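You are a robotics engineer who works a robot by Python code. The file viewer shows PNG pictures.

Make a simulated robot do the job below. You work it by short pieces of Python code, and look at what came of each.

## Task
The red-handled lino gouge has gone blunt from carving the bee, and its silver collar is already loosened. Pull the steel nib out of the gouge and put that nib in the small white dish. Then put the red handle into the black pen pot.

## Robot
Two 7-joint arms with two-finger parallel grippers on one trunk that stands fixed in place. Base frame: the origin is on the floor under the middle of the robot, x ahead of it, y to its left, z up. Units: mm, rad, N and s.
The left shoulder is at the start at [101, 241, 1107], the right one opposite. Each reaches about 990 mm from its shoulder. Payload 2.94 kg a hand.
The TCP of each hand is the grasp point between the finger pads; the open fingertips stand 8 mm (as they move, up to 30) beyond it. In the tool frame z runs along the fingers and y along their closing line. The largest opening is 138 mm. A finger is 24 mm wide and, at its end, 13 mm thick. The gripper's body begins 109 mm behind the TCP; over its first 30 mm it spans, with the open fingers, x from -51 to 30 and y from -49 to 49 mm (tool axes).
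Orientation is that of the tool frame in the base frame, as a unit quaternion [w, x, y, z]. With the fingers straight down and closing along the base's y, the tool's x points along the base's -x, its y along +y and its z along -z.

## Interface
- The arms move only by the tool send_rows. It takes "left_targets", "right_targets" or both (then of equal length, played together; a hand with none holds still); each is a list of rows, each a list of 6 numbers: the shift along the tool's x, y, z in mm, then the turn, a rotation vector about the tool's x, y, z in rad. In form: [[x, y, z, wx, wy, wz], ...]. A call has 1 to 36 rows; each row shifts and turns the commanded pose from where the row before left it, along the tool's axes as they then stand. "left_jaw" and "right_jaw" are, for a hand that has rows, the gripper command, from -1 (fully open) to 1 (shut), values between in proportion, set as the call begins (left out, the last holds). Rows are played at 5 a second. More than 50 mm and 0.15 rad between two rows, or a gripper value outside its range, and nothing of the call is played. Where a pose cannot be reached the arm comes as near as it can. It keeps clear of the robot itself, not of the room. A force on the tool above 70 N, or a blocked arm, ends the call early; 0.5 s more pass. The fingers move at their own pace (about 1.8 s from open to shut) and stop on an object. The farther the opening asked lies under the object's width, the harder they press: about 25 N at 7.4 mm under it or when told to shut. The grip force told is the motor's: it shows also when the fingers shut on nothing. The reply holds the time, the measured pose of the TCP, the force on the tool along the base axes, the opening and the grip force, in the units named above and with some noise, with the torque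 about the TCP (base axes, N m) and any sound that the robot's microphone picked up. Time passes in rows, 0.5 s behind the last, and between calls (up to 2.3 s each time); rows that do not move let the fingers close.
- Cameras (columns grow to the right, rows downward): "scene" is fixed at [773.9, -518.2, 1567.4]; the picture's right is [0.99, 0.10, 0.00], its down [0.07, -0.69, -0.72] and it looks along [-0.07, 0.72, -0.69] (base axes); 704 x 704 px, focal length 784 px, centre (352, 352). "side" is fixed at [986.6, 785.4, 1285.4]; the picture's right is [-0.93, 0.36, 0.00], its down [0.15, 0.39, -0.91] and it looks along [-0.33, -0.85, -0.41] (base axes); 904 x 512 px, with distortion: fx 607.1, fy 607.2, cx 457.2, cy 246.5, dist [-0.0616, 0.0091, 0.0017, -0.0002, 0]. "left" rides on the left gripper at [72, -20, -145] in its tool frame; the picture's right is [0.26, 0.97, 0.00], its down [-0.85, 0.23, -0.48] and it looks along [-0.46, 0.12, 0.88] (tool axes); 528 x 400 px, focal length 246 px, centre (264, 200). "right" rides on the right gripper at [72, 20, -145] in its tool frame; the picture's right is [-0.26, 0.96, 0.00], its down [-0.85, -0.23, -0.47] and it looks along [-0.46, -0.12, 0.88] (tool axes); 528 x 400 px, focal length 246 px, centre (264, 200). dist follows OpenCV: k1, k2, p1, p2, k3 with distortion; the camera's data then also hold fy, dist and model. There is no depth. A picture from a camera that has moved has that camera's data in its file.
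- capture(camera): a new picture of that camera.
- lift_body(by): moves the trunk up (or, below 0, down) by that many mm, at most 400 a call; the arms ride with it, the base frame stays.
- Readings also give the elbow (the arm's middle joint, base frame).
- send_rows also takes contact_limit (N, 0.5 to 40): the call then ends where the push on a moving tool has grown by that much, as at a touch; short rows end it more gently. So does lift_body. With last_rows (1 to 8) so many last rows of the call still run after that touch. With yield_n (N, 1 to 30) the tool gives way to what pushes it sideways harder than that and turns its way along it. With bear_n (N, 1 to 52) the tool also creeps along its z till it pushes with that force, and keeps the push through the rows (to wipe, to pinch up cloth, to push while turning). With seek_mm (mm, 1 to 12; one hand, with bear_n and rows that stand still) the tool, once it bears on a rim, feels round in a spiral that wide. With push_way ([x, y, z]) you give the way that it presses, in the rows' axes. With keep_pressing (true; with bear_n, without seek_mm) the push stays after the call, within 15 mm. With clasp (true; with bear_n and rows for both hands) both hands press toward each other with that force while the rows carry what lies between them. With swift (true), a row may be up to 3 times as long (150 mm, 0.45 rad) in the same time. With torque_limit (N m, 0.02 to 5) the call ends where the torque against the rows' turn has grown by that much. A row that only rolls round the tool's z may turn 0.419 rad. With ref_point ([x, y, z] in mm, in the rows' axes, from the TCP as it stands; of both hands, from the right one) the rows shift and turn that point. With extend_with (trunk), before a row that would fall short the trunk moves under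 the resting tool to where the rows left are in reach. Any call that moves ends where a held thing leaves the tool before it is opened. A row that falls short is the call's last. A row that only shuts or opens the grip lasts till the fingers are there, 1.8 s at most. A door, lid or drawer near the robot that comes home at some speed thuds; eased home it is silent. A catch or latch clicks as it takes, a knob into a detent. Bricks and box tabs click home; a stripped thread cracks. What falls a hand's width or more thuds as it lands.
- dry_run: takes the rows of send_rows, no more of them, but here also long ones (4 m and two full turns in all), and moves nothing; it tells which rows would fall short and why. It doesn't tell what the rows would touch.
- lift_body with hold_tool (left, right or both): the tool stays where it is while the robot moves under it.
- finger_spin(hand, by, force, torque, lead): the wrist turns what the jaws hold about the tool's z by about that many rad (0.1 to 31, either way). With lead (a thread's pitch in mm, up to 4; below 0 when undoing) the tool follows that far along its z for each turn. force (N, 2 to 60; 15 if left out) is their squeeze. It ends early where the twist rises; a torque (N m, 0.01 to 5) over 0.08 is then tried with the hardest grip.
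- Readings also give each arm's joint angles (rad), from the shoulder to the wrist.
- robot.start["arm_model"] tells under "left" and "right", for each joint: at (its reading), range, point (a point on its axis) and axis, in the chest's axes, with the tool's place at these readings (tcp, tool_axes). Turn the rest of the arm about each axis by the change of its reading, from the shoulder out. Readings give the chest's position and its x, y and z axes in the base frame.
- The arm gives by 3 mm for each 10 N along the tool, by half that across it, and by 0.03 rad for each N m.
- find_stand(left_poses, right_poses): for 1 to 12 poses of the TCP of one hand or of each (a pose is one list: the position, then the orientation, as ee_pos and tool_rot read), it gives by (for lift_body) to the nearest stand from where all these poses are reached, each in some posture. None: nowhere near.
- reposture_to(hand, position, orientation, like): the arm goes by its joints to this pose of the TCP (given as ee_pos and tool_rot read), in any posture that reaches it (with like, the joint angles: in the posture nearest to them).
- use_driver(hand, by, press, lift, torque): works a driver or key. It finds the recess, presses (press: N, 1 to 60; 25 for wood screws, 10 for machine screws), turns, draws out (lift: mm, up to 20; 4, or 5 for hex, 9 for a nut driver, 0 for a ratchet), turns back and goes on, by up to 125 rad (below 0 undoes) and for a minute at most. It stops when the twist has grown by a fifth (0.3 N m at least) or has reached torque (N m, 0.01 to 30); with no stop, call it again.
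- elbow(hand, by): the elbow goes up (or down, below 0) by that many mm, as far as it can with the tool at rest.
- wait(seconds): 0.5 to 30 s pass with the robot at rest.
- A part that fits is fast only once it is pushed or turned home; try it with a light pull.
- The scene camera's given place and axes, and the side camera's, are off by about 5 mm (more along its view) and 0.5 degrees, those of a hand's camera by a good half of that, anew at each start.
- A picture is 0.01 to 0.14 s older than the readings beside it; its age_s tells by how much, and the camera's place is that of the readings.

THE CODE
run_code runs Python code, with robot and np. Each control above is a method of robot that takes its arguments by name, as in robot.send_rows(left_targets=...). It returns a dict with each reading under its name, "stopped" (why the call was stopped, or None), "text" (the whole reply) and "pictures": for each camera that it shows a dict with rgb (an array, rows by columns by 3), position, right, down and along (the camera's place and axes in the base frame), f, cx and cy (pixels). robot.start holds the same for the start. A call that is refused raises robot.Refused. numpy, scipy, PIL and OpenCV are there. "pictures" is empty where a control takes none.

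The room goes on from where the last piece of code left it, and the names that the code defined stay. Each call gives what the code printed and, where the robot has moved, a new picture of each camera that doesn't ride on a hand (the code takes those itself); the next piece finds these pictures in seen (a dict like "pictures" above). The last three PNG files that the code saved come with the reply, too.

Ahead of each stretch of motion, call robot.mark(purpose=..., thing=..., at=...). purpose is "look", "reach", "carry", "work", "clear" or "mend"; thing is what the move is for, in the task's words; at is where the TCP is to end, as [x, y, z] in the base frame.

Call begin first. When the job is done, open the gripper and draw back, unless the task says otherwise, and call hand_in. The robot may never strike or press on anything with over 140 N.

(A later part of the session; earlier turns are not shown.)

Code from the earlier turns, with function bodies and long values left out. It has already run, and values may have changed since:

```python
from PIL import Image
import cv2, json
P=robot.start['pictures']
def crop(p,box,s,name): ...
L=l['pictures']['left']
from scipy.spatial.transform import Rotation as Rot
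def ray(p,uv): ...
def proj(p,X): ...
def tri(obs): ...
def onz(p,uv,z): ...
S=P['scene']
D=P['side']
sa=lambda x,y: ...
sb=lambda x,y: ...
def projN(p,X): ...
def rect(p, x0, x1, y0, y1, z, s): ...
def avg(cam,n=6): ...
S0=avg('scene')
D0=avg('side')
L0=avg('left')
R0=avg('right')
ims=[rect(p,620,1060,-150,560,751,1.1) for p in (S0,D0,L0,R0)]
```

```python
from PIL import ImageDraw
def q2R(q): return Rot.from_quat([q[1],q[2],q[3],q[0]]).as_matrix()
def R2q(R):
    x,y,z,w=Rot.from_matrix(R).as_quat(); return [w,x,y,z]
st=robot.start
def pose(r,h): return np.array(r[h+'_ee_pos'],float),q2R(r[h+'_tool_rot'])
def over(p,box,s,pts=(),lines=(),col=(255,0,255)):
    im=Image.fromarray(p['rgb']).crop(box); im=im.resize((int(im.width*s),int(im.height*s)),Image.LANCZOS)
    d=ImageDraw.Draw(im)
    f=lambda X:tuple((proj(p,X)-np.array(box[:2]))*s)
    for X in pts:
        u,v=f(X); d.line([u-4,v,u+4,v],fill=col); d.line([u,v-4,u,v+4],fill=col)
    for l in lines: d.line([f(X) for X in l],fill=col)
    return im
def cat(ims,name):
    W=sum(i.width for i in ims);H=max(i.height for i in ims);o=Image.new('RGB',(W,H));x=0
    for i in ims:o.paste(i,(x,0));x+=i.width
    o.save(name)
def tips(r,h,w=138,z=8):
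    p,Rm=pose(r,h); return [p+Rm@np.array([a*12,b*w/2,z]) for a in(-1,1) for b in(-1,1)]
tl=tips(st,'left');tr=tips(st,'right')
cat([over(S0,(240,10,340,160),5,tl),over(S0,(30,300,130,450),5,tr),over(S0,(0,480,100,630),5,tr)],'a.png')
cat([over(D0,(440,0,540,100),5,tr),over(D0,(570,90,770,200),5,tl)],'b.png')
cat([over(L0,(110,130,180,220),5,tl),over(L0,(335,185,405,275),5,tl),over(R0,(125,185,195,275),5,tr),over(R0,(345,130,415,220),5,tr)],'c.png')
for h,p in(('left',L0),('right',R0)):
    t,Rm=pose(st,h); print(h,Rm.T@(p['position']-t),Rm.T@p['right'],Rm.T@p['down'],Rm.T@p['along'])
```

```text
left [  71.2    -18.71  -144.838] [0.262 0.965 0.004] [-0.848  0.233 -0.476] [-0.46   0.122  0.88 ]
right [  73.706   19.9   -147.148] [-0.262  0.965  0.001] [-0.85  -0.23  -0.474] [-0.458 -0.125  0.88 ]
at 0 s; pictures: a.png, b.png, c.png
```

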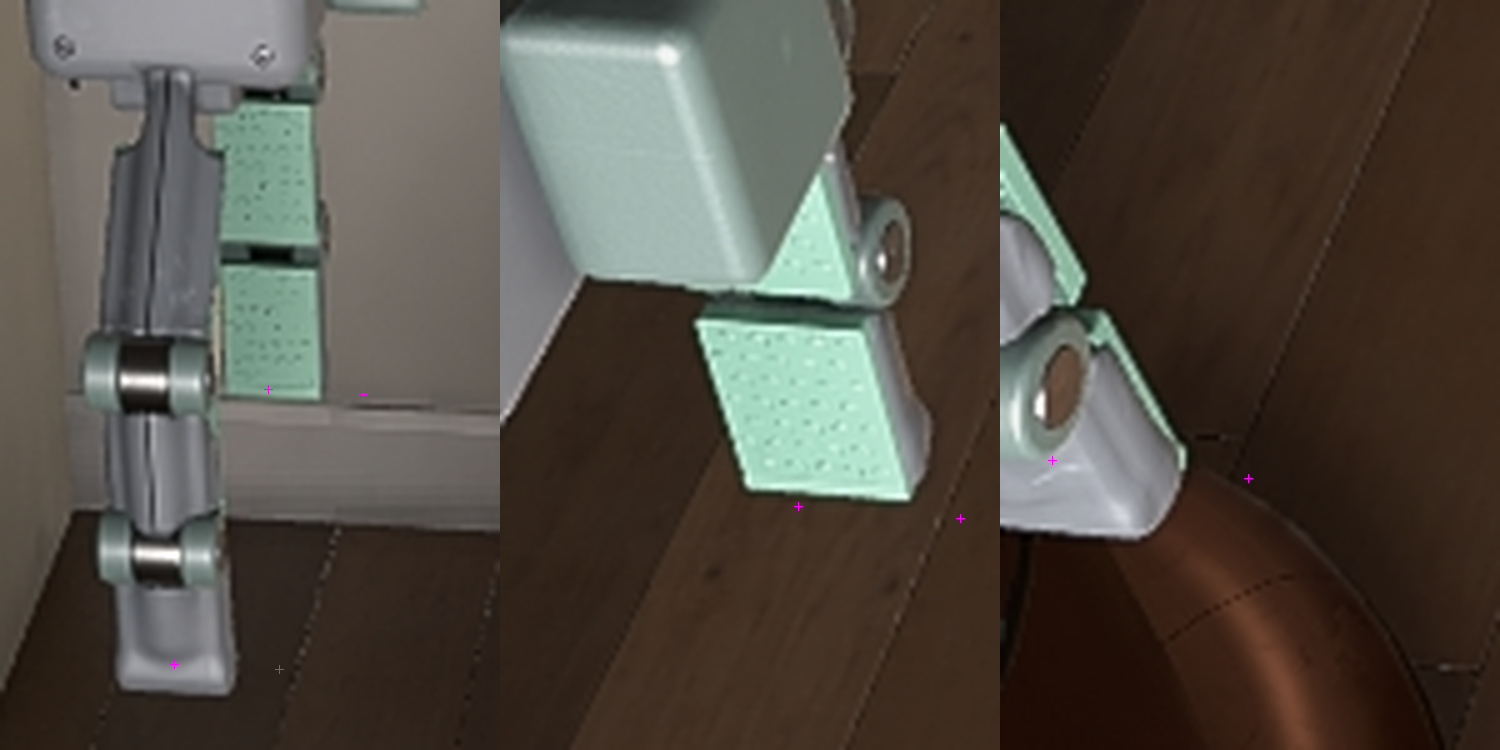

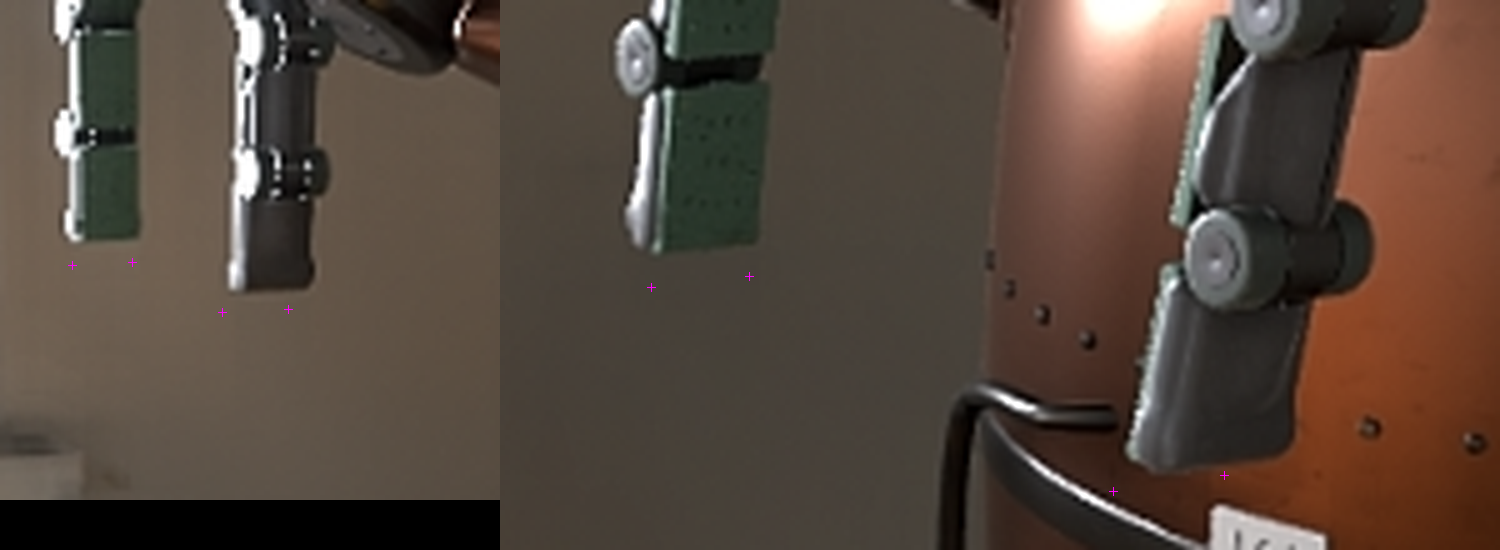

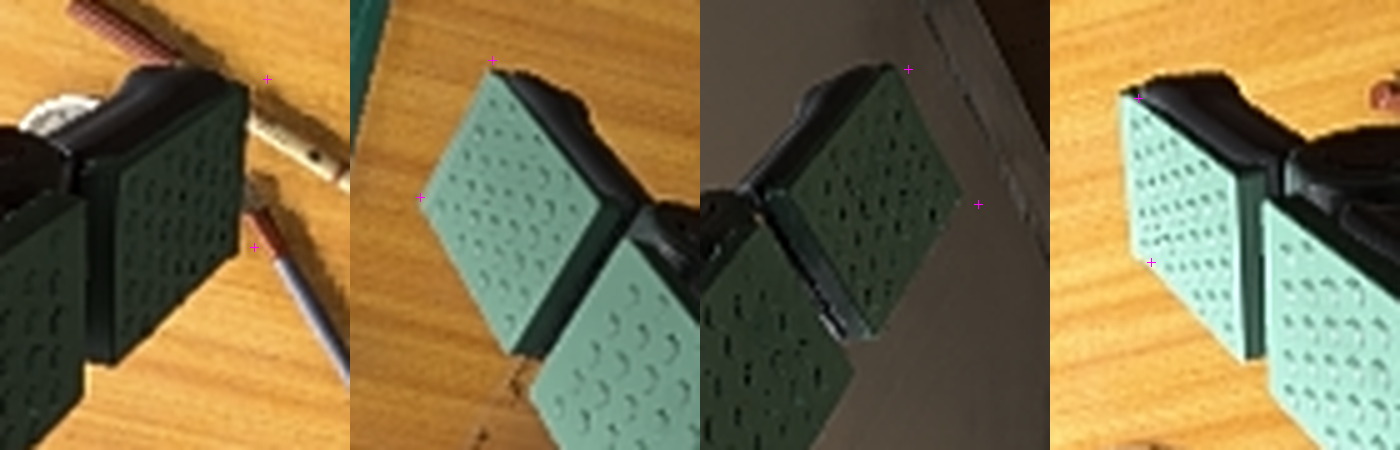

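```python
from scipy.optimize import least_squares
fs=lambda x,y:(315+x/4,240+y/4); fd=lambda x,y:(300+x/4,250+y/4); fl=lambda x,y:(110+x/5,110+y/5); fr=lambda x,y:(268+x/5,70+y/5)
# views: name -> (camera name, picture, hand pose or None)
V={'S':('scene',S0,None),'D':('side',D0,None),'L':('left',L0,pose(st,'left')),'R':('right',R0,pose(st,'right'))}
PT={ # name: (height above table or None, obs)
'matc1':(2,{'S':fs(99,589),'D':fd(888,706),'L':fl(518,115),'R':fr(1134,194)}),
'matc2':(2,{'S':fs(691,555),'L':fl(523,548),'R':fr(1148,604)}),
'matc3':(2,{'S':fs(48,83),'L':fl(1214,174)}),
'matc4':(2,{'S':fs(550,60),'L':fl(1111,588)}),
'lino1':(None,{'S':fs(202,538),'D':fd(822,781),'L':fl(558,213),'R':fr(1186,264)}),
'lino2':(None,{'S':fs(43,473),'D':fd(1048,790),'L':fl(654,90),'R':fr(1288,98)}),
'lino3':(None,{'S':fs(91,372),'D':fd(1111,930),'L':fl(778,150)}),
'lino4':(None,{'S':fs(216,239),'L':fl(936,292)}),
'lino5':(None,{'S':fs(400,310),'L':fl(816,415)}),
'chip':(None,{'S':fs(449,501),'D':fd(584,938),'L':fl(591,405),'R':fr(1222,434)}),
'pentip':(None,{'S':fs(347,634),'D':fd(608,739),'L':fl(448,300),'R':fr(1069,403)}),
'brush':(None,{'S':fs(820,648),'D':fd(77,915),'L':fl(427,600)}),
'dot':(None,{'S':fs(313,742),'D':fd(570,603),'L':fl(314,256),'R':fr(949,425)}),
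'st1':(0,{'S':fs(916,438),'L':fl(627,705),'R':fr(1266,713)}),
'st2':(0,{'S':fs(1010,451),'L':fl(607,752),'R':fr(1246,769)}),
'st3':(0,{'S':fs(1115,463),'L':fl(589,803),'R':fr(1227,827)}),
'st4':(0,{'S':fs(1030,369),'L':fl(683,785)}),
'st5':(0,{'S':fs(1123,386),'L':fl(660,826)}),
'pap1':(0,{'S':fs(1182,528),'L':fl(528,813),'R':fr(1160,866)}),
'tabc':(0,{'D':fd(565,64),'R':fr(28,345)}),
'potrim':(None,{'S':(370+692/4,440+477/4),'D':(230+216/4,235+203/4),'R':fr(515,922)}),
'redtip':(None,{'S':(370+716/4,440+578/4),'D':(230+202/4,235+58/4),'R':fr(425,1008)}),
}
# fixed obs on the hands: view, hand pose, (a,b,width,top?), uv
pl,pr=pose(st,'left'),pose(st,'right')
FO=[('S',pl,(-1,1,0),(240+321/5,10+400/5)),('S',pl,(1,1,0),(240+224/5,10+395/5)),('S',pl,(-1,1,1),(240+318/5,10+268/5)),
('S',pr,(1,1,0),(30+247/5,300+488/5)),('S',pr,(-1,1,0),(30+408/5,300+499/5)),('S',pr,(1,1,1),(30+196/5,300+321/5)),('S',pr,(-1,1,1),(30+364/5,300+331/5)),('S',pr,(-1,-1,0),(186/5,480+450/5)),
('D',pr,(-1,-1,0),(440+82/5,241/5)),('D',pr,(1,-1,0),(440+139/5,238/5)),('D',pl,(-1,-1,0),(570+161/5,90+252/5)),('D',pl,(1,-1,0),(570+258/5,90+242/5)),
('D',pl,(-1,-1,1),(570+174/5,90+91/5)),('D',pl,(1,-1,1),(570+270/5,90+83/5)),('D',pl,(-1,1,0),(570+627/5,90+452/5)),
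('L',pl,(1,-1,0),(110+249/5,130+90/5)),('L',pl,(-1,-1,0),(110+238/5,130+252/5)),('L',pl,(1,-1,1),(110+122/5,130+160/5)),('L',pl,(-1,-1,1),(110+113/5,130+363/5)),
('L',pl,(1,1,0),(335+141/5,185+70/5)),('L',pl,(-1,1,0),(335+70/5,185+200/5)),('L',pl,(1,1,1),(335+255/5,185+197/5)),('L',pl,(-1,1,1),(335+161/5,185+354/5)),
('R',pr,(1,-1,0),(125+193/5,185+64/5)),('R',pr,(-1,-1,0),(125+263/5,185+195/5)),('R',pr,(1,-1,1),(125+86/5,185+193/5)),('R',pr,(-1,-1,1),(125+176/5,185+338/5)),
('R',pr,(1,1,0),(345+70/5,130+95/5)),('R',pr,(-1,1,0),(345+82/5,130+254/5)),('R',pr,(1,1,1),(345+186/5,130+172/5)),('R',pr,(-1,1,1),(345+196/5,130+361/5))]
CN=['scene','side','left','right']
def corr(p,c):
    B=np.stack([p['right'],p['down'],p['along']],1); U,_,Vt=np.linalg.svd(B); B=U@Vt
    q=dict(p); q['position']=p['position']+B@c[:3]; B2=B@Rot.from_rotvec(c[3:6]).as_matrix()
    q['right'],q['down'],q['along']=B2.T; return q
names=list(PT)
X0=np.concatenate([np.zeros(24),[750,12,69,8,-22]]+[tri([(V[k][1],uv) for k,uv in PT[n][1].items()])[0] for n in names])
def res(x):
    C={c:x[6*i:6*i+6] for i,c in enumerate(CN)}; zt,hw,hy,z0,z1=x[24:29]
    cams={k:corr(v[1],C[v[0]]) for k,v in V.items()}
    r=[]
    for c in CN:
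        s=1 if c in('scene','side') else .55
        r+=list(C[c][:3]/(np.array([3.5,3.5,6])*s))+list(C[c][3:]/(0.007*s))
    r+=[(hw-12)/1,(hy-69)/.7,(z0-8)/.7]
    for i,n in enumerate(names):
        X=x[29+3*i:32+3*i]
        if PT[n][0] is not None: r.append((X[2]-zt-PT[n][0])/.7)
        for k,uv in PT[n][1].items(): r+=list((proj(cams[k],X)-uv)/.5)
    for k,(t,Rm),(a,b,top),uv in FO:
        r+=list((proj(cams[k],t+Rm@np.array([a*hw,b*hy,z1 if top else z0]))-uv)/.7)
    return np.array(r)
sol=least_squares(res,X0,loss='soft_l1',x_scale='jac'); x=sol.x
CC={c:x[6*i:6*i+6] for i,c in enumerate(CN)}
print(CC,x[24:29],np.sqrt(np.mean(sol.fun**2)),np.abs(sol.fun).max())
cov=np.linalg.inv(sol.jac.T@sol.jac); sd=np.sqrt(np.diag(cov)); print(sd[24:29])
PX={n:x[29+3*i:32+3*i] for i,n in enumerate(names)}
for i,n in enumerate(names): print(n,PX[n],sd[29+3*i:32+3*i])
Sc,Dc,Lc,Rc=[corr(p,CC[c]) for p,c in zip((S0,D0,L0,R0),CN)]
```

```text
{'scene': array([ 3.364,  2.81 , -5.932,  0.002,  0.009, -0.004]), 'side': array([-1.504,  5.633, -1.454, -0.003, -0.001, -0.002]), 'left': array([ 0.518,  0.426,  2.141,  0.004,  0.003, -0.001]), 'right': array([ 2.036,  2.627, -0.483,  0.006,  0.001,  0.002])} [748.101  11.784  69.656   7.947 -25.615] 0.7646804318501257 4.269786658292105
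[1.559 0.162 0.311 0.671 0.744]
matc1 [692.003 253.583 749.901] [1.123 1.073 1.478]
matc2 [905.292 293.007 749.861] [1.443 1.42  1.658]
matc3 [637.849 547.655 750.19 ] [1.227 1.808 1.702]
matc4 [851.918 589.125 749.862] [1.6   2.143 1.735]
lino1 [727.599 278.888 752.728] [1.147 1.085 1.482]
lino2 [665.473 307.259 752.387] [1.165 1.055 1.464]
lino3 [676.848 363.776 753.135] [1.11  1.116 1.536]
lino4 [718.612 448.433 753.593] [1.324 1.814 2.249]
lino5 [793.963 414.735 751.709] [1.338 1.76  2.134]
chip [816.634 310.25  751.072] [1.224 1.132 1.506]
pentip [781.936 237.894 752.237] [1.183 1.06  1.461]
brush [949.659 250.493 750.688] [1.424 1.235 1.626]
dot [773.454 179.909 759.538] [1.16  1.014 1.422]
st1 [992.546 365.96  748.099] [1.641 1.626 1.671]
st2 [1027.716  362.474  748.242] [1.712 1.678 1.683]
st3 [1066.858  360.111  748.317] [1.823 1.728 1.698]
st4 [1040.068  409.676  748.353] [1.752 2.073 1.715]
st5 [1075.018  403.891  748.256] [1.836 1.997 1.701]
pap1 [1087.014  328.111  748.059] [1.884 1.7   1.683]
tabc [ 630.619 -220.081  747.968] [1.454 1.295 1.603]
potrim [941.46  -61.144 843.23 ] [1.346 1.13  1.598]
redtip [ 936.707 -113.195  881.351] [1.325 1.006 1.585]
at 0 s; pictures: none, as the robot has not moved
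```

```python
def redness(p):
    a=p['rgb'].astype(float)+1
    return (a[...,0]-a[...,1])/(a[...,0]+a[...,1])-0.8*np.clip((a[...,1]-a[...,2])/(a[...,0]+a[...,1]),0,1)
b0=tri([(Sc,sa(283,512)),(Dc,sb(453,225)),(Lc,(160+257/7,110+283/7)),(Rc,fr(1080,316))]);print('bulb',b0)
c0=tri([(Sc,sa(422,354)),(Dc,sb(437,512)),(Lc,(160+430/7,110+407/7)),(Rc,fr(1222,340))]);print('collar start',c0)
n0=tri([(Sc,sa(507,250)),(Dc,sb(428,750)),(Lc,(160+548/7,110+490/7))]);print('tip',n0)
ax=c0[0]-b0[0];ax/=np.linalg.norm(ax);print(ax,np.degrees(np.arctan2(ax[1],ax[0])))
def axview(p,o,a,s0,s1,w,s):
    v=o+a*(s0+s1)/2-p['position']; n=np.cross(a,v); n/=np.linalg.norm(n)
    ss=s0+(np.arange(int((s1-s0)*s))+.5)/s; ww=-w+(np.arange(int(2*w*s))+.5)/s
    X=o+ss[None,:,None]*a+ww[:,None,None]*n
    uv=projN(p,X).astype(np.float32)-.5
    im=cv2.remap(np.ascontiguousarray(p['rgb']),uv[...,0],uv[...,1],cv2.INTER_CUBIC)
    for k in range(int(np.ceil(s0/10))*10,int(s1),10):
        for m in range(-int(w//10)*10,int(w)+1,10):
            cv2.circle(im,(int((k-s0)*s),int((m+w)*s)),3 if k==0 else 1,(0,255,255),-1)
    return im
Image.fromarray(np.vstack([axview(p,b0[0],ax,-30,130,22,6) for p in (Sc,Dc,Lc,Rc)])).save('a.png')
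def circ(c,r,n=40): return [np.array(c)+r*np.array([np.cos(t),np.sin(t),0]) for t in np.linspace(0,2*np.pi,n)]
dish=tri([(Sc,(370+179/4,440+169/4)),(Dc,fd(398,470))]);print('dish',dish)
rb=tri([(Dc,(230+262/4,235+430/4)),(Rc,fr(498,800))]);print('red bottom',rb)
yt=tri([(Sc,(370+745/4,440+580/4)),(Dc,(230+179/4,235+62/4))]);print('yellow tip',yt)
yb=onz(Dc,(230+237/4,235+435/4),rb[0][2]);print(yb)
pot=PX['potrim']
ln=[circ(dish[0],34),circ(pot,41),circ([pot[0],pot[1],748],40),[rb[0],PX['redtip']],[yb,yt[0]]]
over(Sc,(370,440,610,660),4,lines=ln).save('b.png');over(Dc,(230,235,460,420),4,lines=ln).save('c.png')
```

```text
bulb (array([733.629, 227.363, 764.851]), [array([ 0.1, -0.2]), array([-0.3,  0.4]), array([-0.3, -0.1]), array([ 0.2, -0.3])])
collar start (array([762.075, 287.757, 761.386]), [array([-0.3, -0.9]), array([ 0.1, -1.2]), array([0.8, 0.9]), array([-2. , -0.2])])
tip (array([781.62, 329.57, 754.76]), [array([0.1, 1. ]), array([ 0. , -1.3]), array([0.8, 0.3])])
[ 0.426  0.903 -0.052] 64.77989204472458
dish (array([806.042,  87.827, 759.291]), [array([-0.1, -0. ]), array([-0.1,  0. ])])
red bottom (array([936.306, -34.269, 756.105]), [array([0.7, 0.4]), array([-0.1,  0.5])])
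yellow tip (array([ 944.62 , -112.684,  880.743]), [array([0.9, 0.1]), array([0.6, 0. ])])
[946.743 -35.625 756.105]
at 0 s; pictures: a.png, b.png, c.png
```

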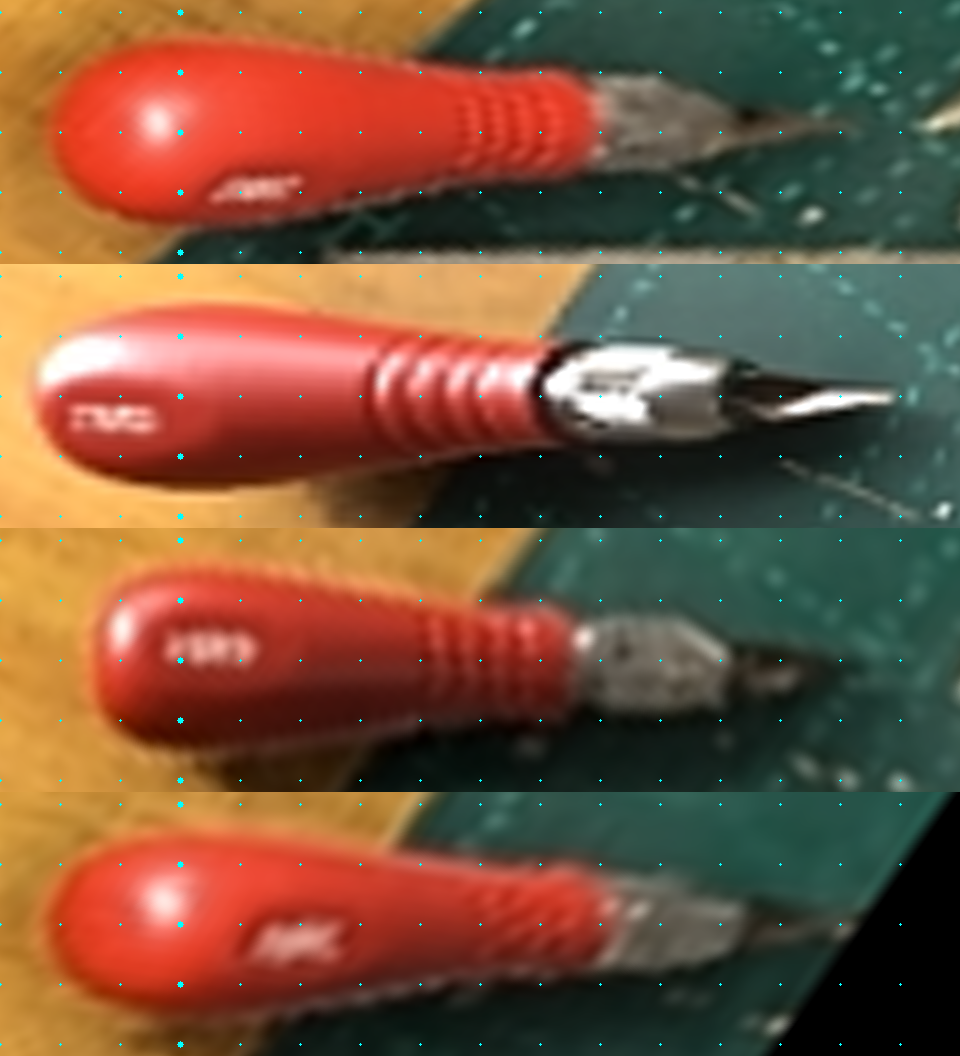

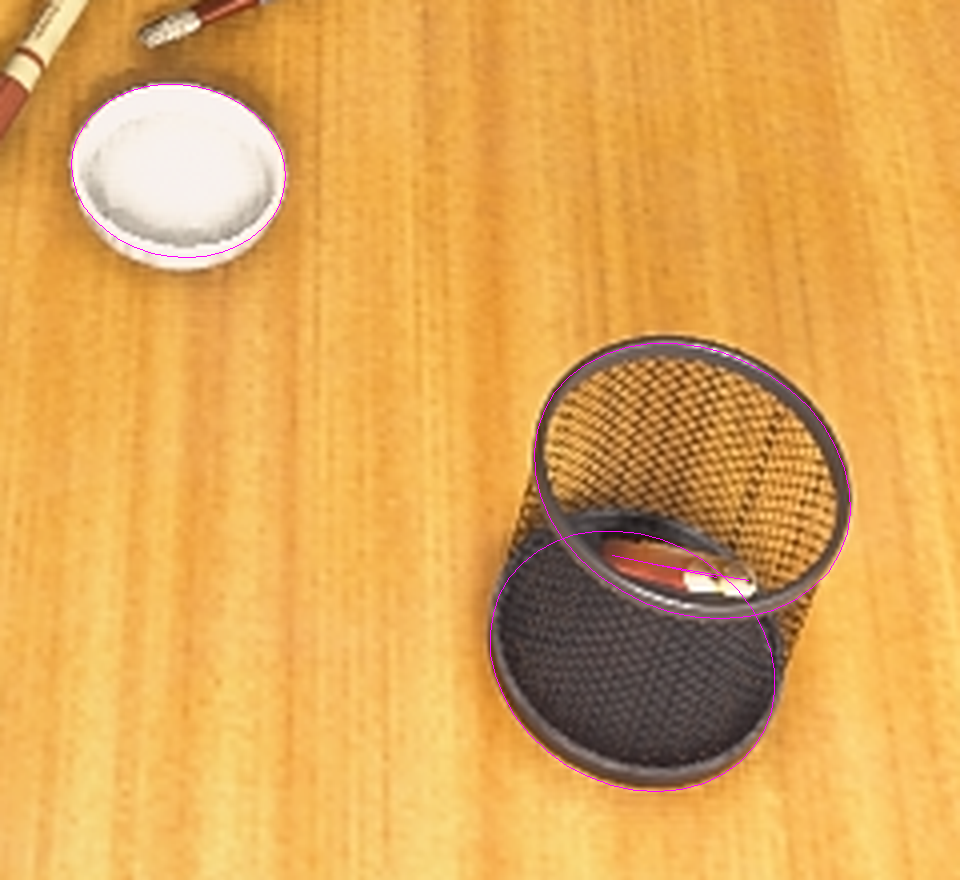

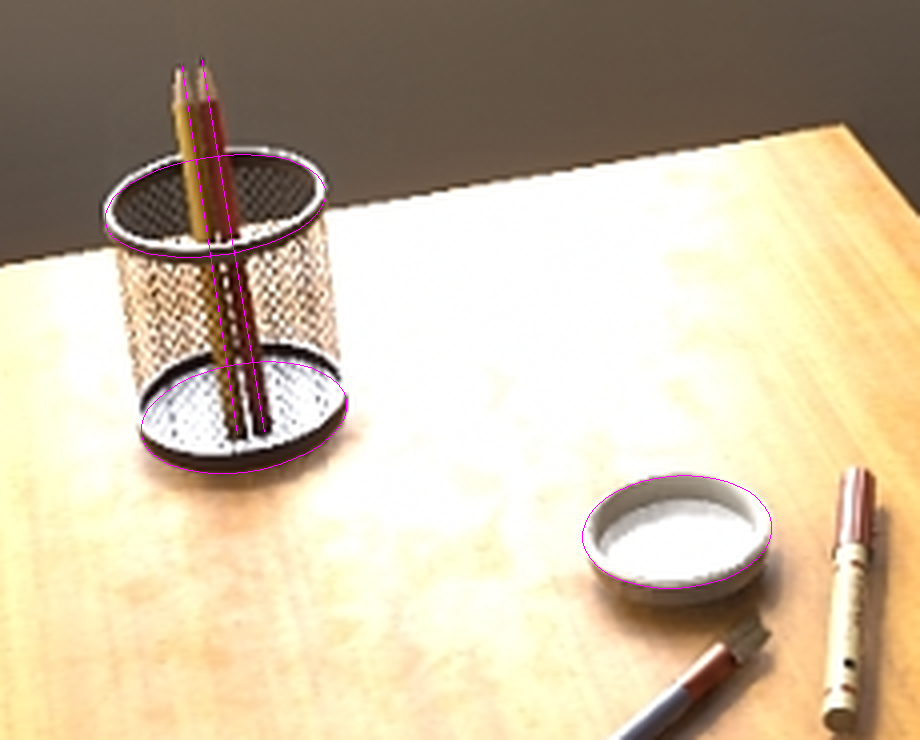

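```python
AM=robot.start['arm_model']
def fk(h,q,r,full=False):
    m=AM[h]; Rm=np.eye(3); t=np.zeros(3); pts=[]
    for i in range(7):
        p=np.array(m['point'][i]); a=np.array(m['axis'][i]); a=a/np.linalg.norm(a)
        pts.append(Rm@p+t)
        Ri=Rot.from_rotvec(a*(q[i]-m['at'][i])).as_matrix()
        t=Rm@(p-Ri@p)+t; Rm=Rm@Ri
    C=np.array(r['chest axes']).T; c=np.array(r['chest position'])
    tcp=C@(Rm@np.array(m['tcp'])+t)+c; RR=C@Rm@np.array(m['tool_axes']).T
    if full: return tcp,RR,[C@p+c for p in pts]
    return tcp,RR
print(fk('right',st['right_joint angles'],st,True))
def ik(h,p,Rm,q0,r,w=3):
    m=AM[h]; lo,hi=np.array(m['range']).T; q0=np.clip(q0,lo+1e-3,hi-1e-3)
    def f(q):
        t,RR=fk(h,q,r); return np.r_[t-p,300*Rot.from_matrix(RR@Rm.T).as_rotvec(),w*(q-q0)]
    s=least_squares(f,q0,bounds=(lo,hi)); return s.x,np.linalg.norm(s.fun[:6])
up=np.array([0,0,1.])
def hz(az): return np.array([np.cos(np.radians(az)),np.sin(np.radians(az)),0])
def frame(az,tilt,sx):
    # fingers lean by tilt from straight down toward azimuth az; sx=+1: tool x on the forward/upper side
    h=hz(az);t=np.radians(tilt); z=h*np.sin(t)-up*np.cos(t); x=sx*(h*np.cos(t)+up*np.sin(t))
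    return np.stack([x,np.cross(z,x),z],1)
def walk(h,q,poses,r):
    for p,Rm in poses: q,e=ik(h,p,Rm,q,r)
    return q,e
def interp(A,B,n,extra=None):
    rv=Rot.from_matrix(A[1].T@B[1]).as_rotvec()
    return [(A[0]+(B[0]-A[0])*s,A[1]@Rot.from_rotvec(rv*s).as_matrix()) for s in np.arange(1,n+1)/n]
bulb=np.array([734.4,229.1,763.8]); AZ=64.8
for sx in(-1,1):
  for tilt in (35,45):
    G=frame(AZ,tilt,sx); g=(bulb-G[:,2]*21,G)
    q,e=walk('right',np.array(st['right_joint angles']),interp(pr,g,12),st); print('sx',sx,tilt,'grasp',q,round(e,1),fk('right',q,st,True)[2][3])
    F=frame(12,90-tilt,-sx); f=(np.array([920,-58,862])-F[:,2]*21,F)
    q2,e=walk('right',q,interp(g,f,14),st); print('   pot',q2,round(e,1),np.degrees(Rot.from_matrix(G.T@F).magnitude()))
    print('   ',robot.find_stand(right_poses=[list(g[0])+R2q(G),list(f[0])+R2q(F),list(f[0]+100*up)+R2q(F)])['text'])
for sx in(-1,1):
    G=frame(AZ,0,sx); g=(bulb+hz(AZ)*103+up*100,G)
    q,e=walk('left',np.array(st['left_joint angles']),interp(pl,g,12),st); print('left sx',sx,q,round(e,1))
    f=(np.array([808,92,783.]),G)
    q2,e=walk('left',q,interp(g,f,8),st); print('   dish',q2,round(e,1))
    print('   ',robot.find_stand(left_poses=[list(g[0])+R2q(G),list(f[0])+R2q(G)])['text'])
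```

```text
(array([ 559.753, -225.245, 1157.117]), array([[-1.   ,  0.001, -0.002],
       [ 0.001,  1.   , -0.   ],
       [ 0.002, -0.001, -1.   ]]), [array([  77.237, -174.204, 1083.543]), array([ 101.649, -239.214, 1108.999]), array([ 174.798, -313.907, 1150.132]), array([ 362.777, -464.687, 1257.901]), array([ 452.408, -419.808, 1314.364]), array([ 560.328, -225.118, 1414.111]), array([ 560.162, -225.188, 1359.134])])
sx -1 35 grasp [ 1.726  0.349 -1.625  1.096 -1.572  0.614 -3.002] 52.6 [ 476.82  -211.484 1094.759]
   pot [ 2.276  0.281 -2.566  1.449 -2.862  0.474 -3.002] 169.2 143.35025841328638
    by: -200.0
sx -1 45 grasp [ 1.7    0.403 -1.688  1.157 -1.572  0.382 -3.002] 40.7 [ 477.746 -234.552 1089.225]
   pot [ 2.277  0.313 -2.566  1.345 -2.862  0.191 -3.002] 178.9 143.35025841328638
    by: -200.0
sx 1 35 grasp [ 1.595  0.272 -1.402  0.824 -1.383  0.798 -0.362] 0.0 [ 470.873 -197.298 1044.053]
   pot [ 1.851  0.675 -1.831  1.111 -2.039  0.515 -2.014] 0.0 143.35025841328638
    by: -200.0
sx 1 45 grasp [ 1.513  0.36  -1.396  0.972 -1.386  0.59  -0.376] 0.0 [ 469.672 -238.507 1022.869]
   pot [ 1.751  0.652 -1.6    0.941 -1.742  0.704 -2.499] 0.0 143.35025841328638
    by: -200.0
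left sx -1 [ 1.574  0.909 -1.242  1.129  1.609 -1.583  1.683] 0.0
   dish [ 1.631  0.362 -1.302  0.699  1.544 -1.486  1.791] 0.0
    by: -200.0
left sx 1 [ 1.525  0.892 -1.14   1.128  1.538 -1.632 -1.459] 0.0
   dish [ 1.606  0.352 -1.221  0.697  1.466 -1.516 -1.353] 0.0
    by: -200.0
at 0 s; pictures: scene, side
```

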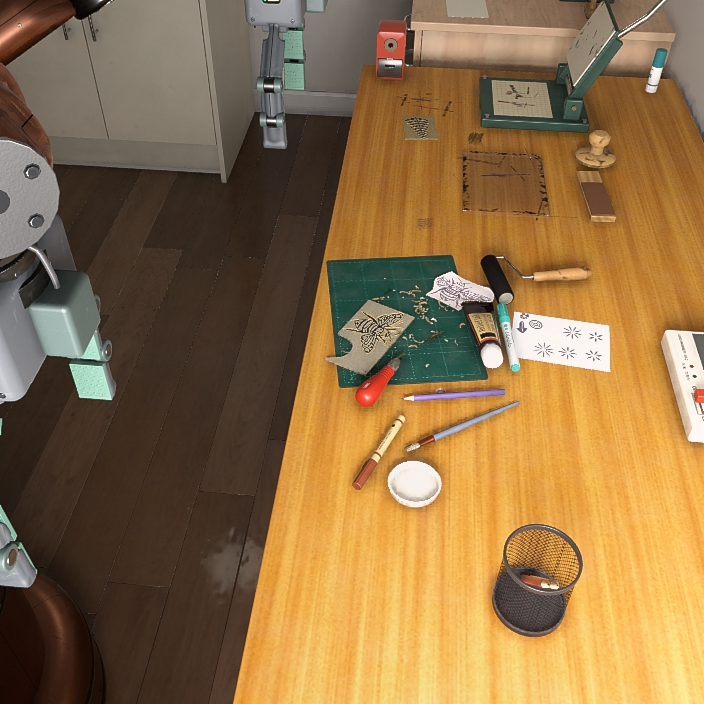

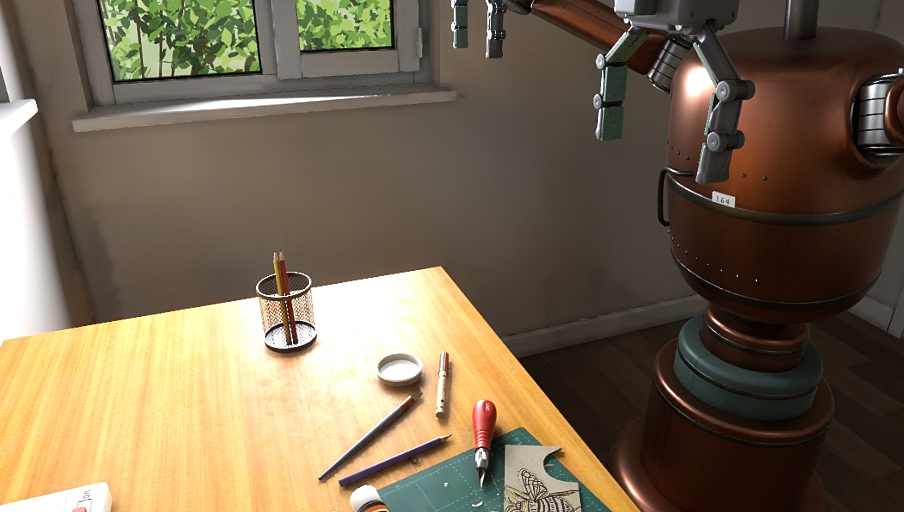

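```python
def rows_of(start,poses):
    out=[];p,Rm=start
    for p2,R2 in poses:
        out.append([float(v) for v in np.r_[Rm.T@(p2-p),Rot.from_matrix(Rm.T@R2).as_rotvec()]]); p,Rm=p2,R2
    return out
for tilt in (40,45):
    G=frame(AZ,tilt,1); g=(bulb-G[:,2]*21,G); pre=(g[0]-G[:,2]*40+up*40,G); lift=(g[0]+up*90,G)
    F=frame(15,90-tilt,-1); f=(np.array([920,-58,862])-F[:,2]*21,F); fa=(f[0]+up*95,F)
    d=robot.dry_run(right_targets=rows_of(pr,interp(pr,pre,6)+[g,lift]+interp(lift,fa,6)+[f])); print(tilt,d['text'])
for sx in(-1,1):
    G=frame(AZ,0,sx); g=(bulb+hz(AZ)*103+up*110,G); f=(np.array([808,92,783.]),G)
    d=robot.dry_run(left_targets=rows_of(pl,interp(pl,g,4)+[(g[0]+hz(AZ)*35,G),(f[0]+up*60,G),f])); print(sx,d['text'])
print(d.keys())
```

```text
40 every row is in reach
45 every row is in reach
-1 every row is in reach
1 every row is in reach
dict_keys(['stopped', 'text', 'every row is in reach', 'pictures'])
at 0 s; pictures: scene, side
```

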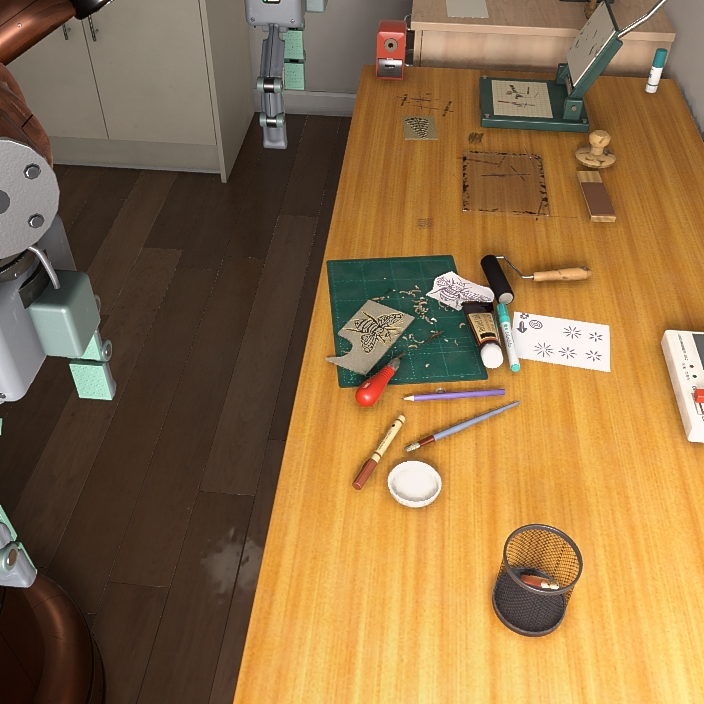

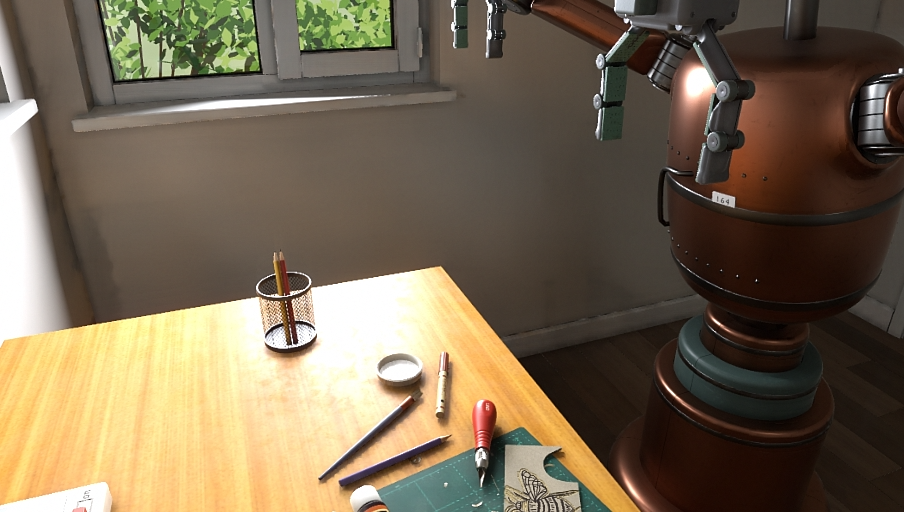

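```python
CMD={'left':pl,'right':pr}
def ease(n,a=0.25):
    t=(np.arange(n)+.5)/n; v=np.minimum(1,np.minimum(t,1-t)/a)*.85+.15; s=np.cumsum(v); return s/s[-1]
def path(A,B,n=None,via=None,vmax=42,wmax=0.135):
    rv=Rot.from_matrix(A[1].T@B[1]).as_rotvec()
    cp=[A[0]]+([np.array(v,float) for v in via] if via is not None else [])+[B[0]]
    def bez(s):
        c=list(cp)
        while len(c)>1: c=[a+(b-a)*s for a,b in zip(c[:-1],c[1:])]
        return c[0]
    mk=lambda n:[(bez(s),A[1]@Rot.from_rotvec(rv*s).as_matrix()) for s in ease(n)]
    if n: return mk(n)
    for n in range(2,37):
        ps=mk(n); rw=np.array(rows_of(A,ps))
        if np.linalg.norm(rw[:,:3],axis=1).max()<=vmax and np.linalg.norm(rw[:,3:],axis=1).max()<=wmax: return ps
    raise Exception('too long')
def jaw(w): return float(1-2*w/138)
def go(left=None,right=None,**kw):
    global last
    a={}
    for h,ps in(('left',left),('right',right)):
        if ps is not None: a[h+'_targets']=rows_of(CMD[h],ps)
    r=robot.send_rows(**a,**kw); last=r
    for h,ps in(('left',left),('right',right)):
        if ps is not None:
            m=pose(r,h)
            print(h,'pos',m[0],'err',m[0]-ps[-1][0],'roterr',Rot.from_matrix(m[1]@ps[-1][1].T).as_rotvec())
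            CMD[h]=ps[-1] if r['stopped'] is None else m
    print('stopped',r['stopped'],'t',r['clock'])
    for h in('left','right'): print(' ',h,'F',r[h+'_wrist_force'],'T',r[h+'_ft_torque'],'w',r[h+'_width'],'g',r[h+'_gripper_force'])
    for ln in r['text'].split('\n'):
        if not any(ln.startswith(k) for k in('left_','right_','clock','trunk','chest')): print('  >',ln)
    return r
TILT=40
G=frame(AZ,TILT,1); g=(bulb-G[:,2]*21,G); pre=(g[0]-G[:,2]*25+up*25,G)
ps=path(pr,pre,via=[pre[0]-G[:,2]*150]); print(len(ps))
robot.mark(purpose='reach',thing='red handle of the lino gouge',at=[float(v) for v in g[0]])
r1=go(right=ps,right_jaw=jaw(52))
print(r1['text'])
R1=avg('right');S1=avg('scene');D1=avg('side');L1=avg('left')
R1c=corr(R1,CC['right']);D1c=corr(D1,CC['side']);S1c=corr(S1,CC['scene']);L1c=corr(L1,CC['left'])
tp=tips(r1,'right',r1['right_width'],29)
over(R1c,(0,0,528,400),2.5,tp+[bulb,c0[0],n0[0]]+[PX[k] for k in('matc1','lino1','lino2','chip','pentip','dot')],col=(0,255,255)).save('a.png')
cat([over(D1c,(420,330,560,512),5,tp),over(S1c,(300,300,440,482),5,tp)],'b.png')
```

```text
23
right pos [720.8 203.2 824.8] err [-1.01   0.854  0.762] roterr [-0.003 -0.     0.001]
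stopped None t 5.2
  left F [-0.1, 0.1, -0.4] T [0.04, -0.01, -0.01] w 138.0 g 0.0
  right F [0.3, -0.5, 0.2] T [0.03, -0.01, 0.01] w 52.4 g 0.0
  > right joints allow a turn about the tool's z of: [5.061, -2.618]
clock: 5.2
left_ee_pos: [617.8, 343.1, 1129.7]
left_tool_rot: [0.0, 0.0, 1.0, 0.001]
left_wrist_force: [-0.1, 0.1, -0.4]
left_ft_torque: [0.04, -0.01, -0.01]
left_width: 138.0
left_gripper_force: 0.0
left_joint angles: [1.838, 1.295, -1.009, 1.592, 1.916, -2.019, 0.827]
left_elbow: [342.0, 504.0, 1227.7]
right_ee_pos: [720.8, 203.2, 824.8]
right_tool_rot: [-0.182, 0.793, 0.504, 0.288]
right_wrist_force: [0.3, -0.5, 0.2]
right_ft_torque: [0.03, -0.01, 0.01]
right_width: 52.4
right_gripper_force: 0.0
right_joint angles: [1.677, 0.419, -1.515, 1.038, -1.276, 0.67, -0.293]
right_elbow: [478.1, -243.9, 1083.9]
right joints allow a turn about the tool's z of: [5.061, -2.618]
trunk travel left (down, up): [-258.0, 476.0]
chest position: [59.3, 1.0, 1084.0]
chest axes: [[0.9869, 0.0, -0.1611], [0.0, 1.0, -0.0002], [0.1611, 0.0002, 0.9869]]
at 5 s; pictures: scene, side, a.png, b.png
```

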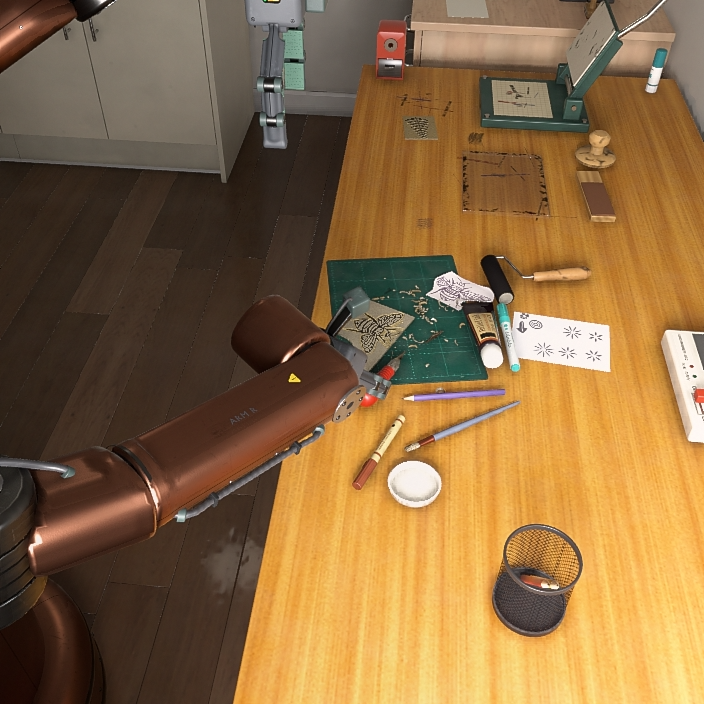

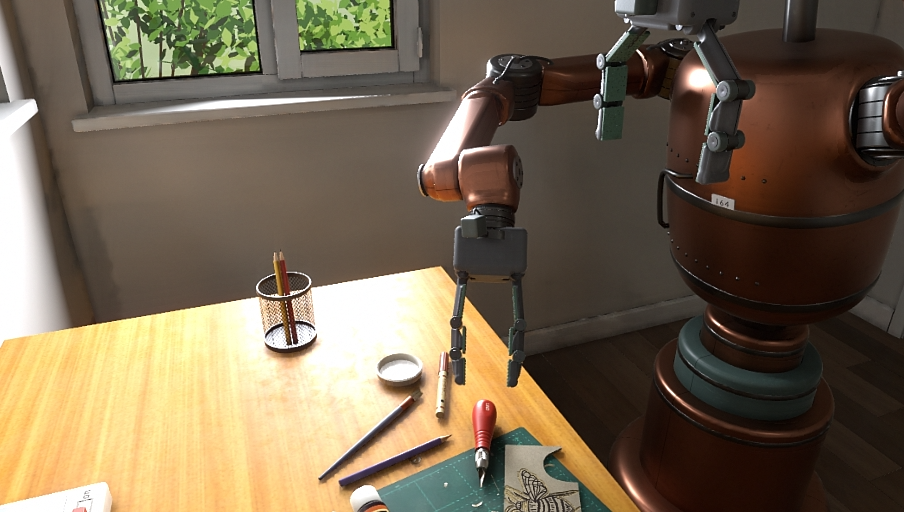

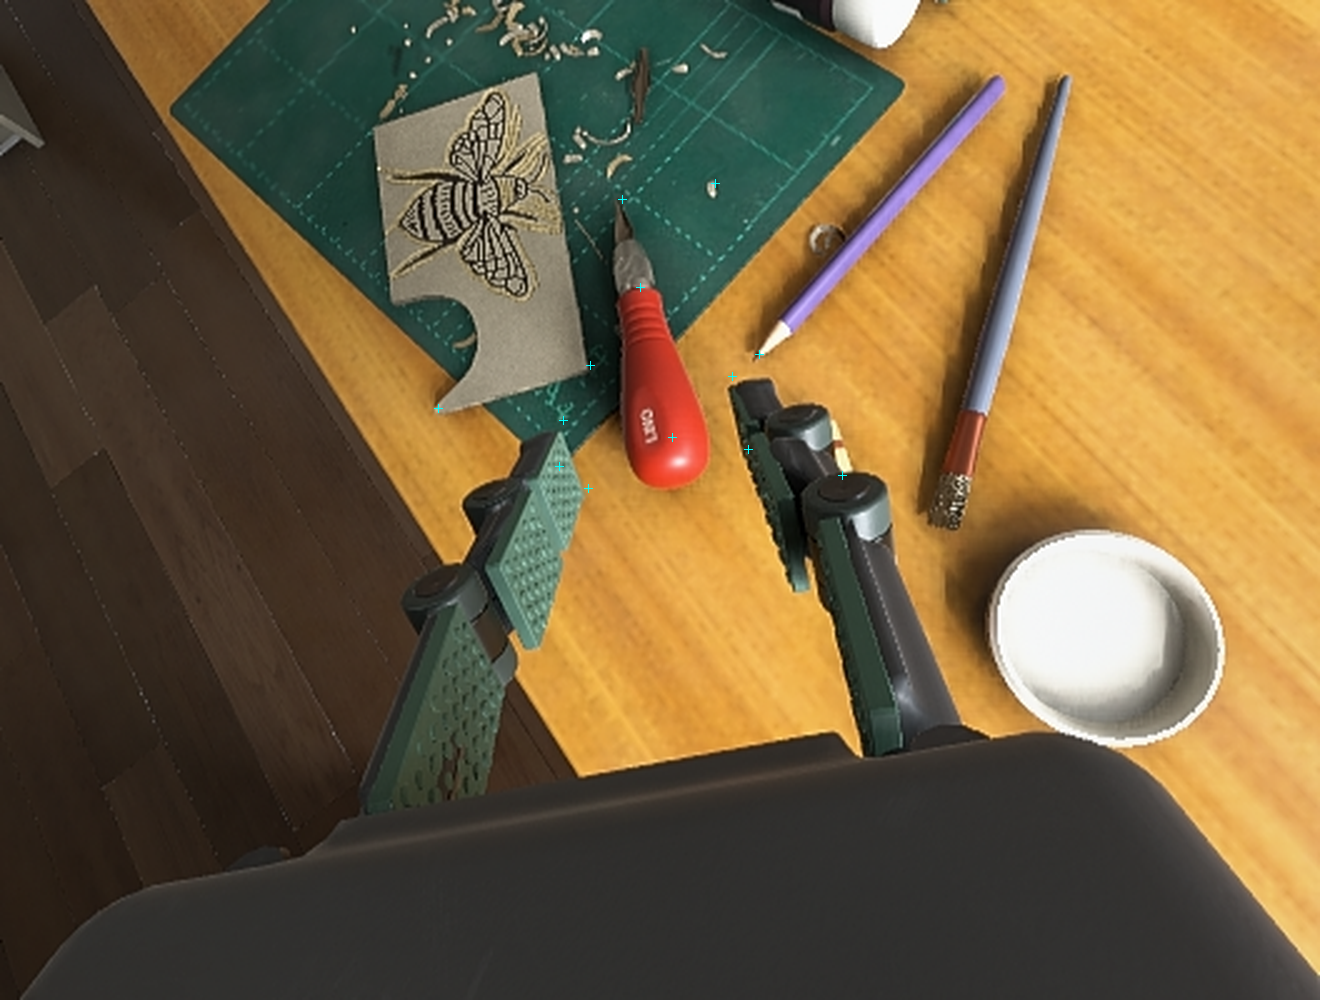

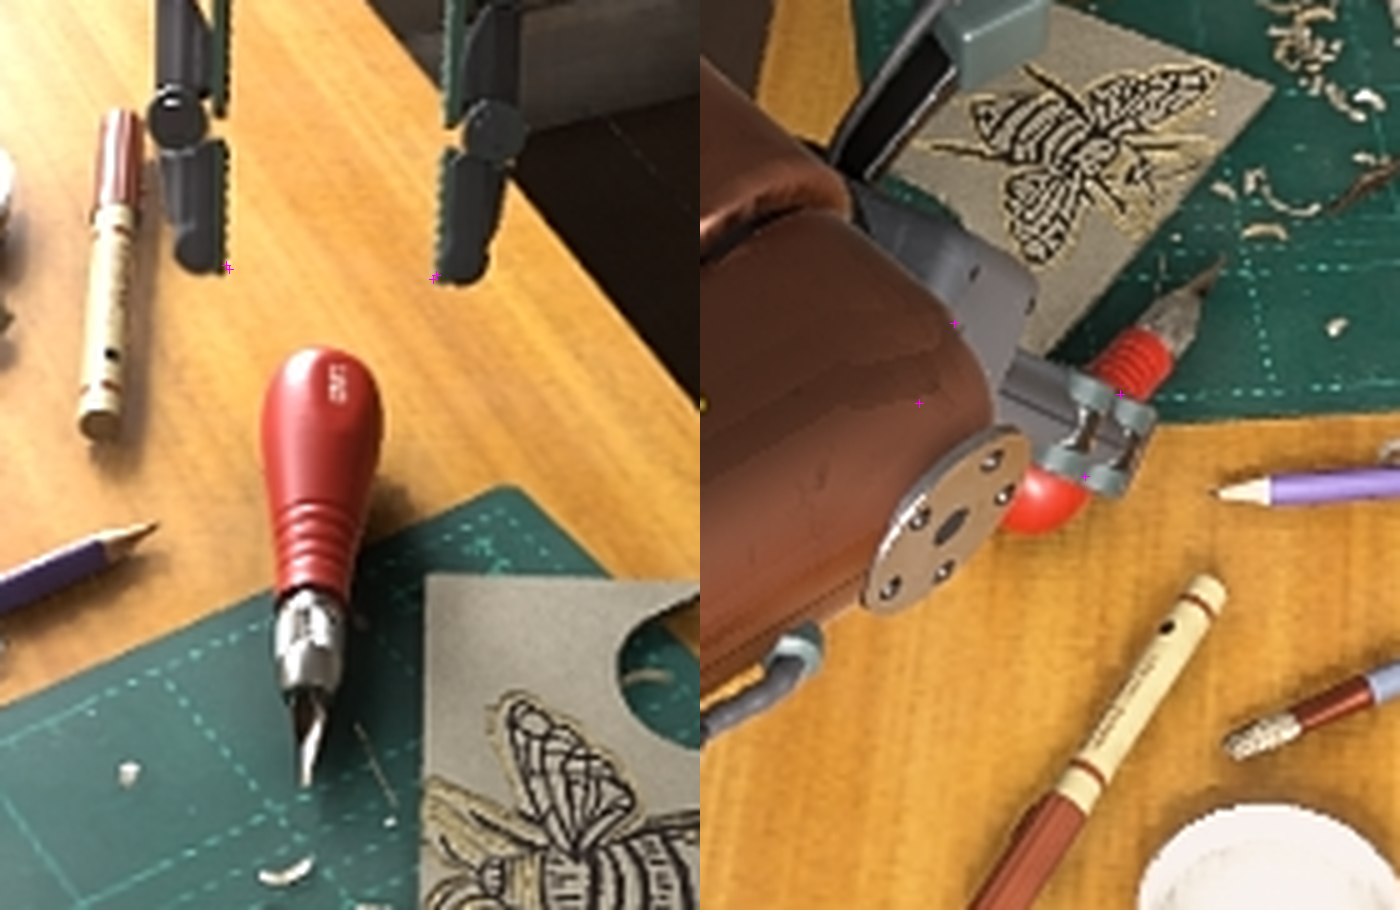

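```python
crop(R1,(185,135,345,275),7,'a.png')
crop(R1,(215,10,305,130),9,'b.png')
crop(R1,(50,10,450,230),3.5,'c.png')
```

```text
at 5 s; pictures: a.png, b.png, c.png
```

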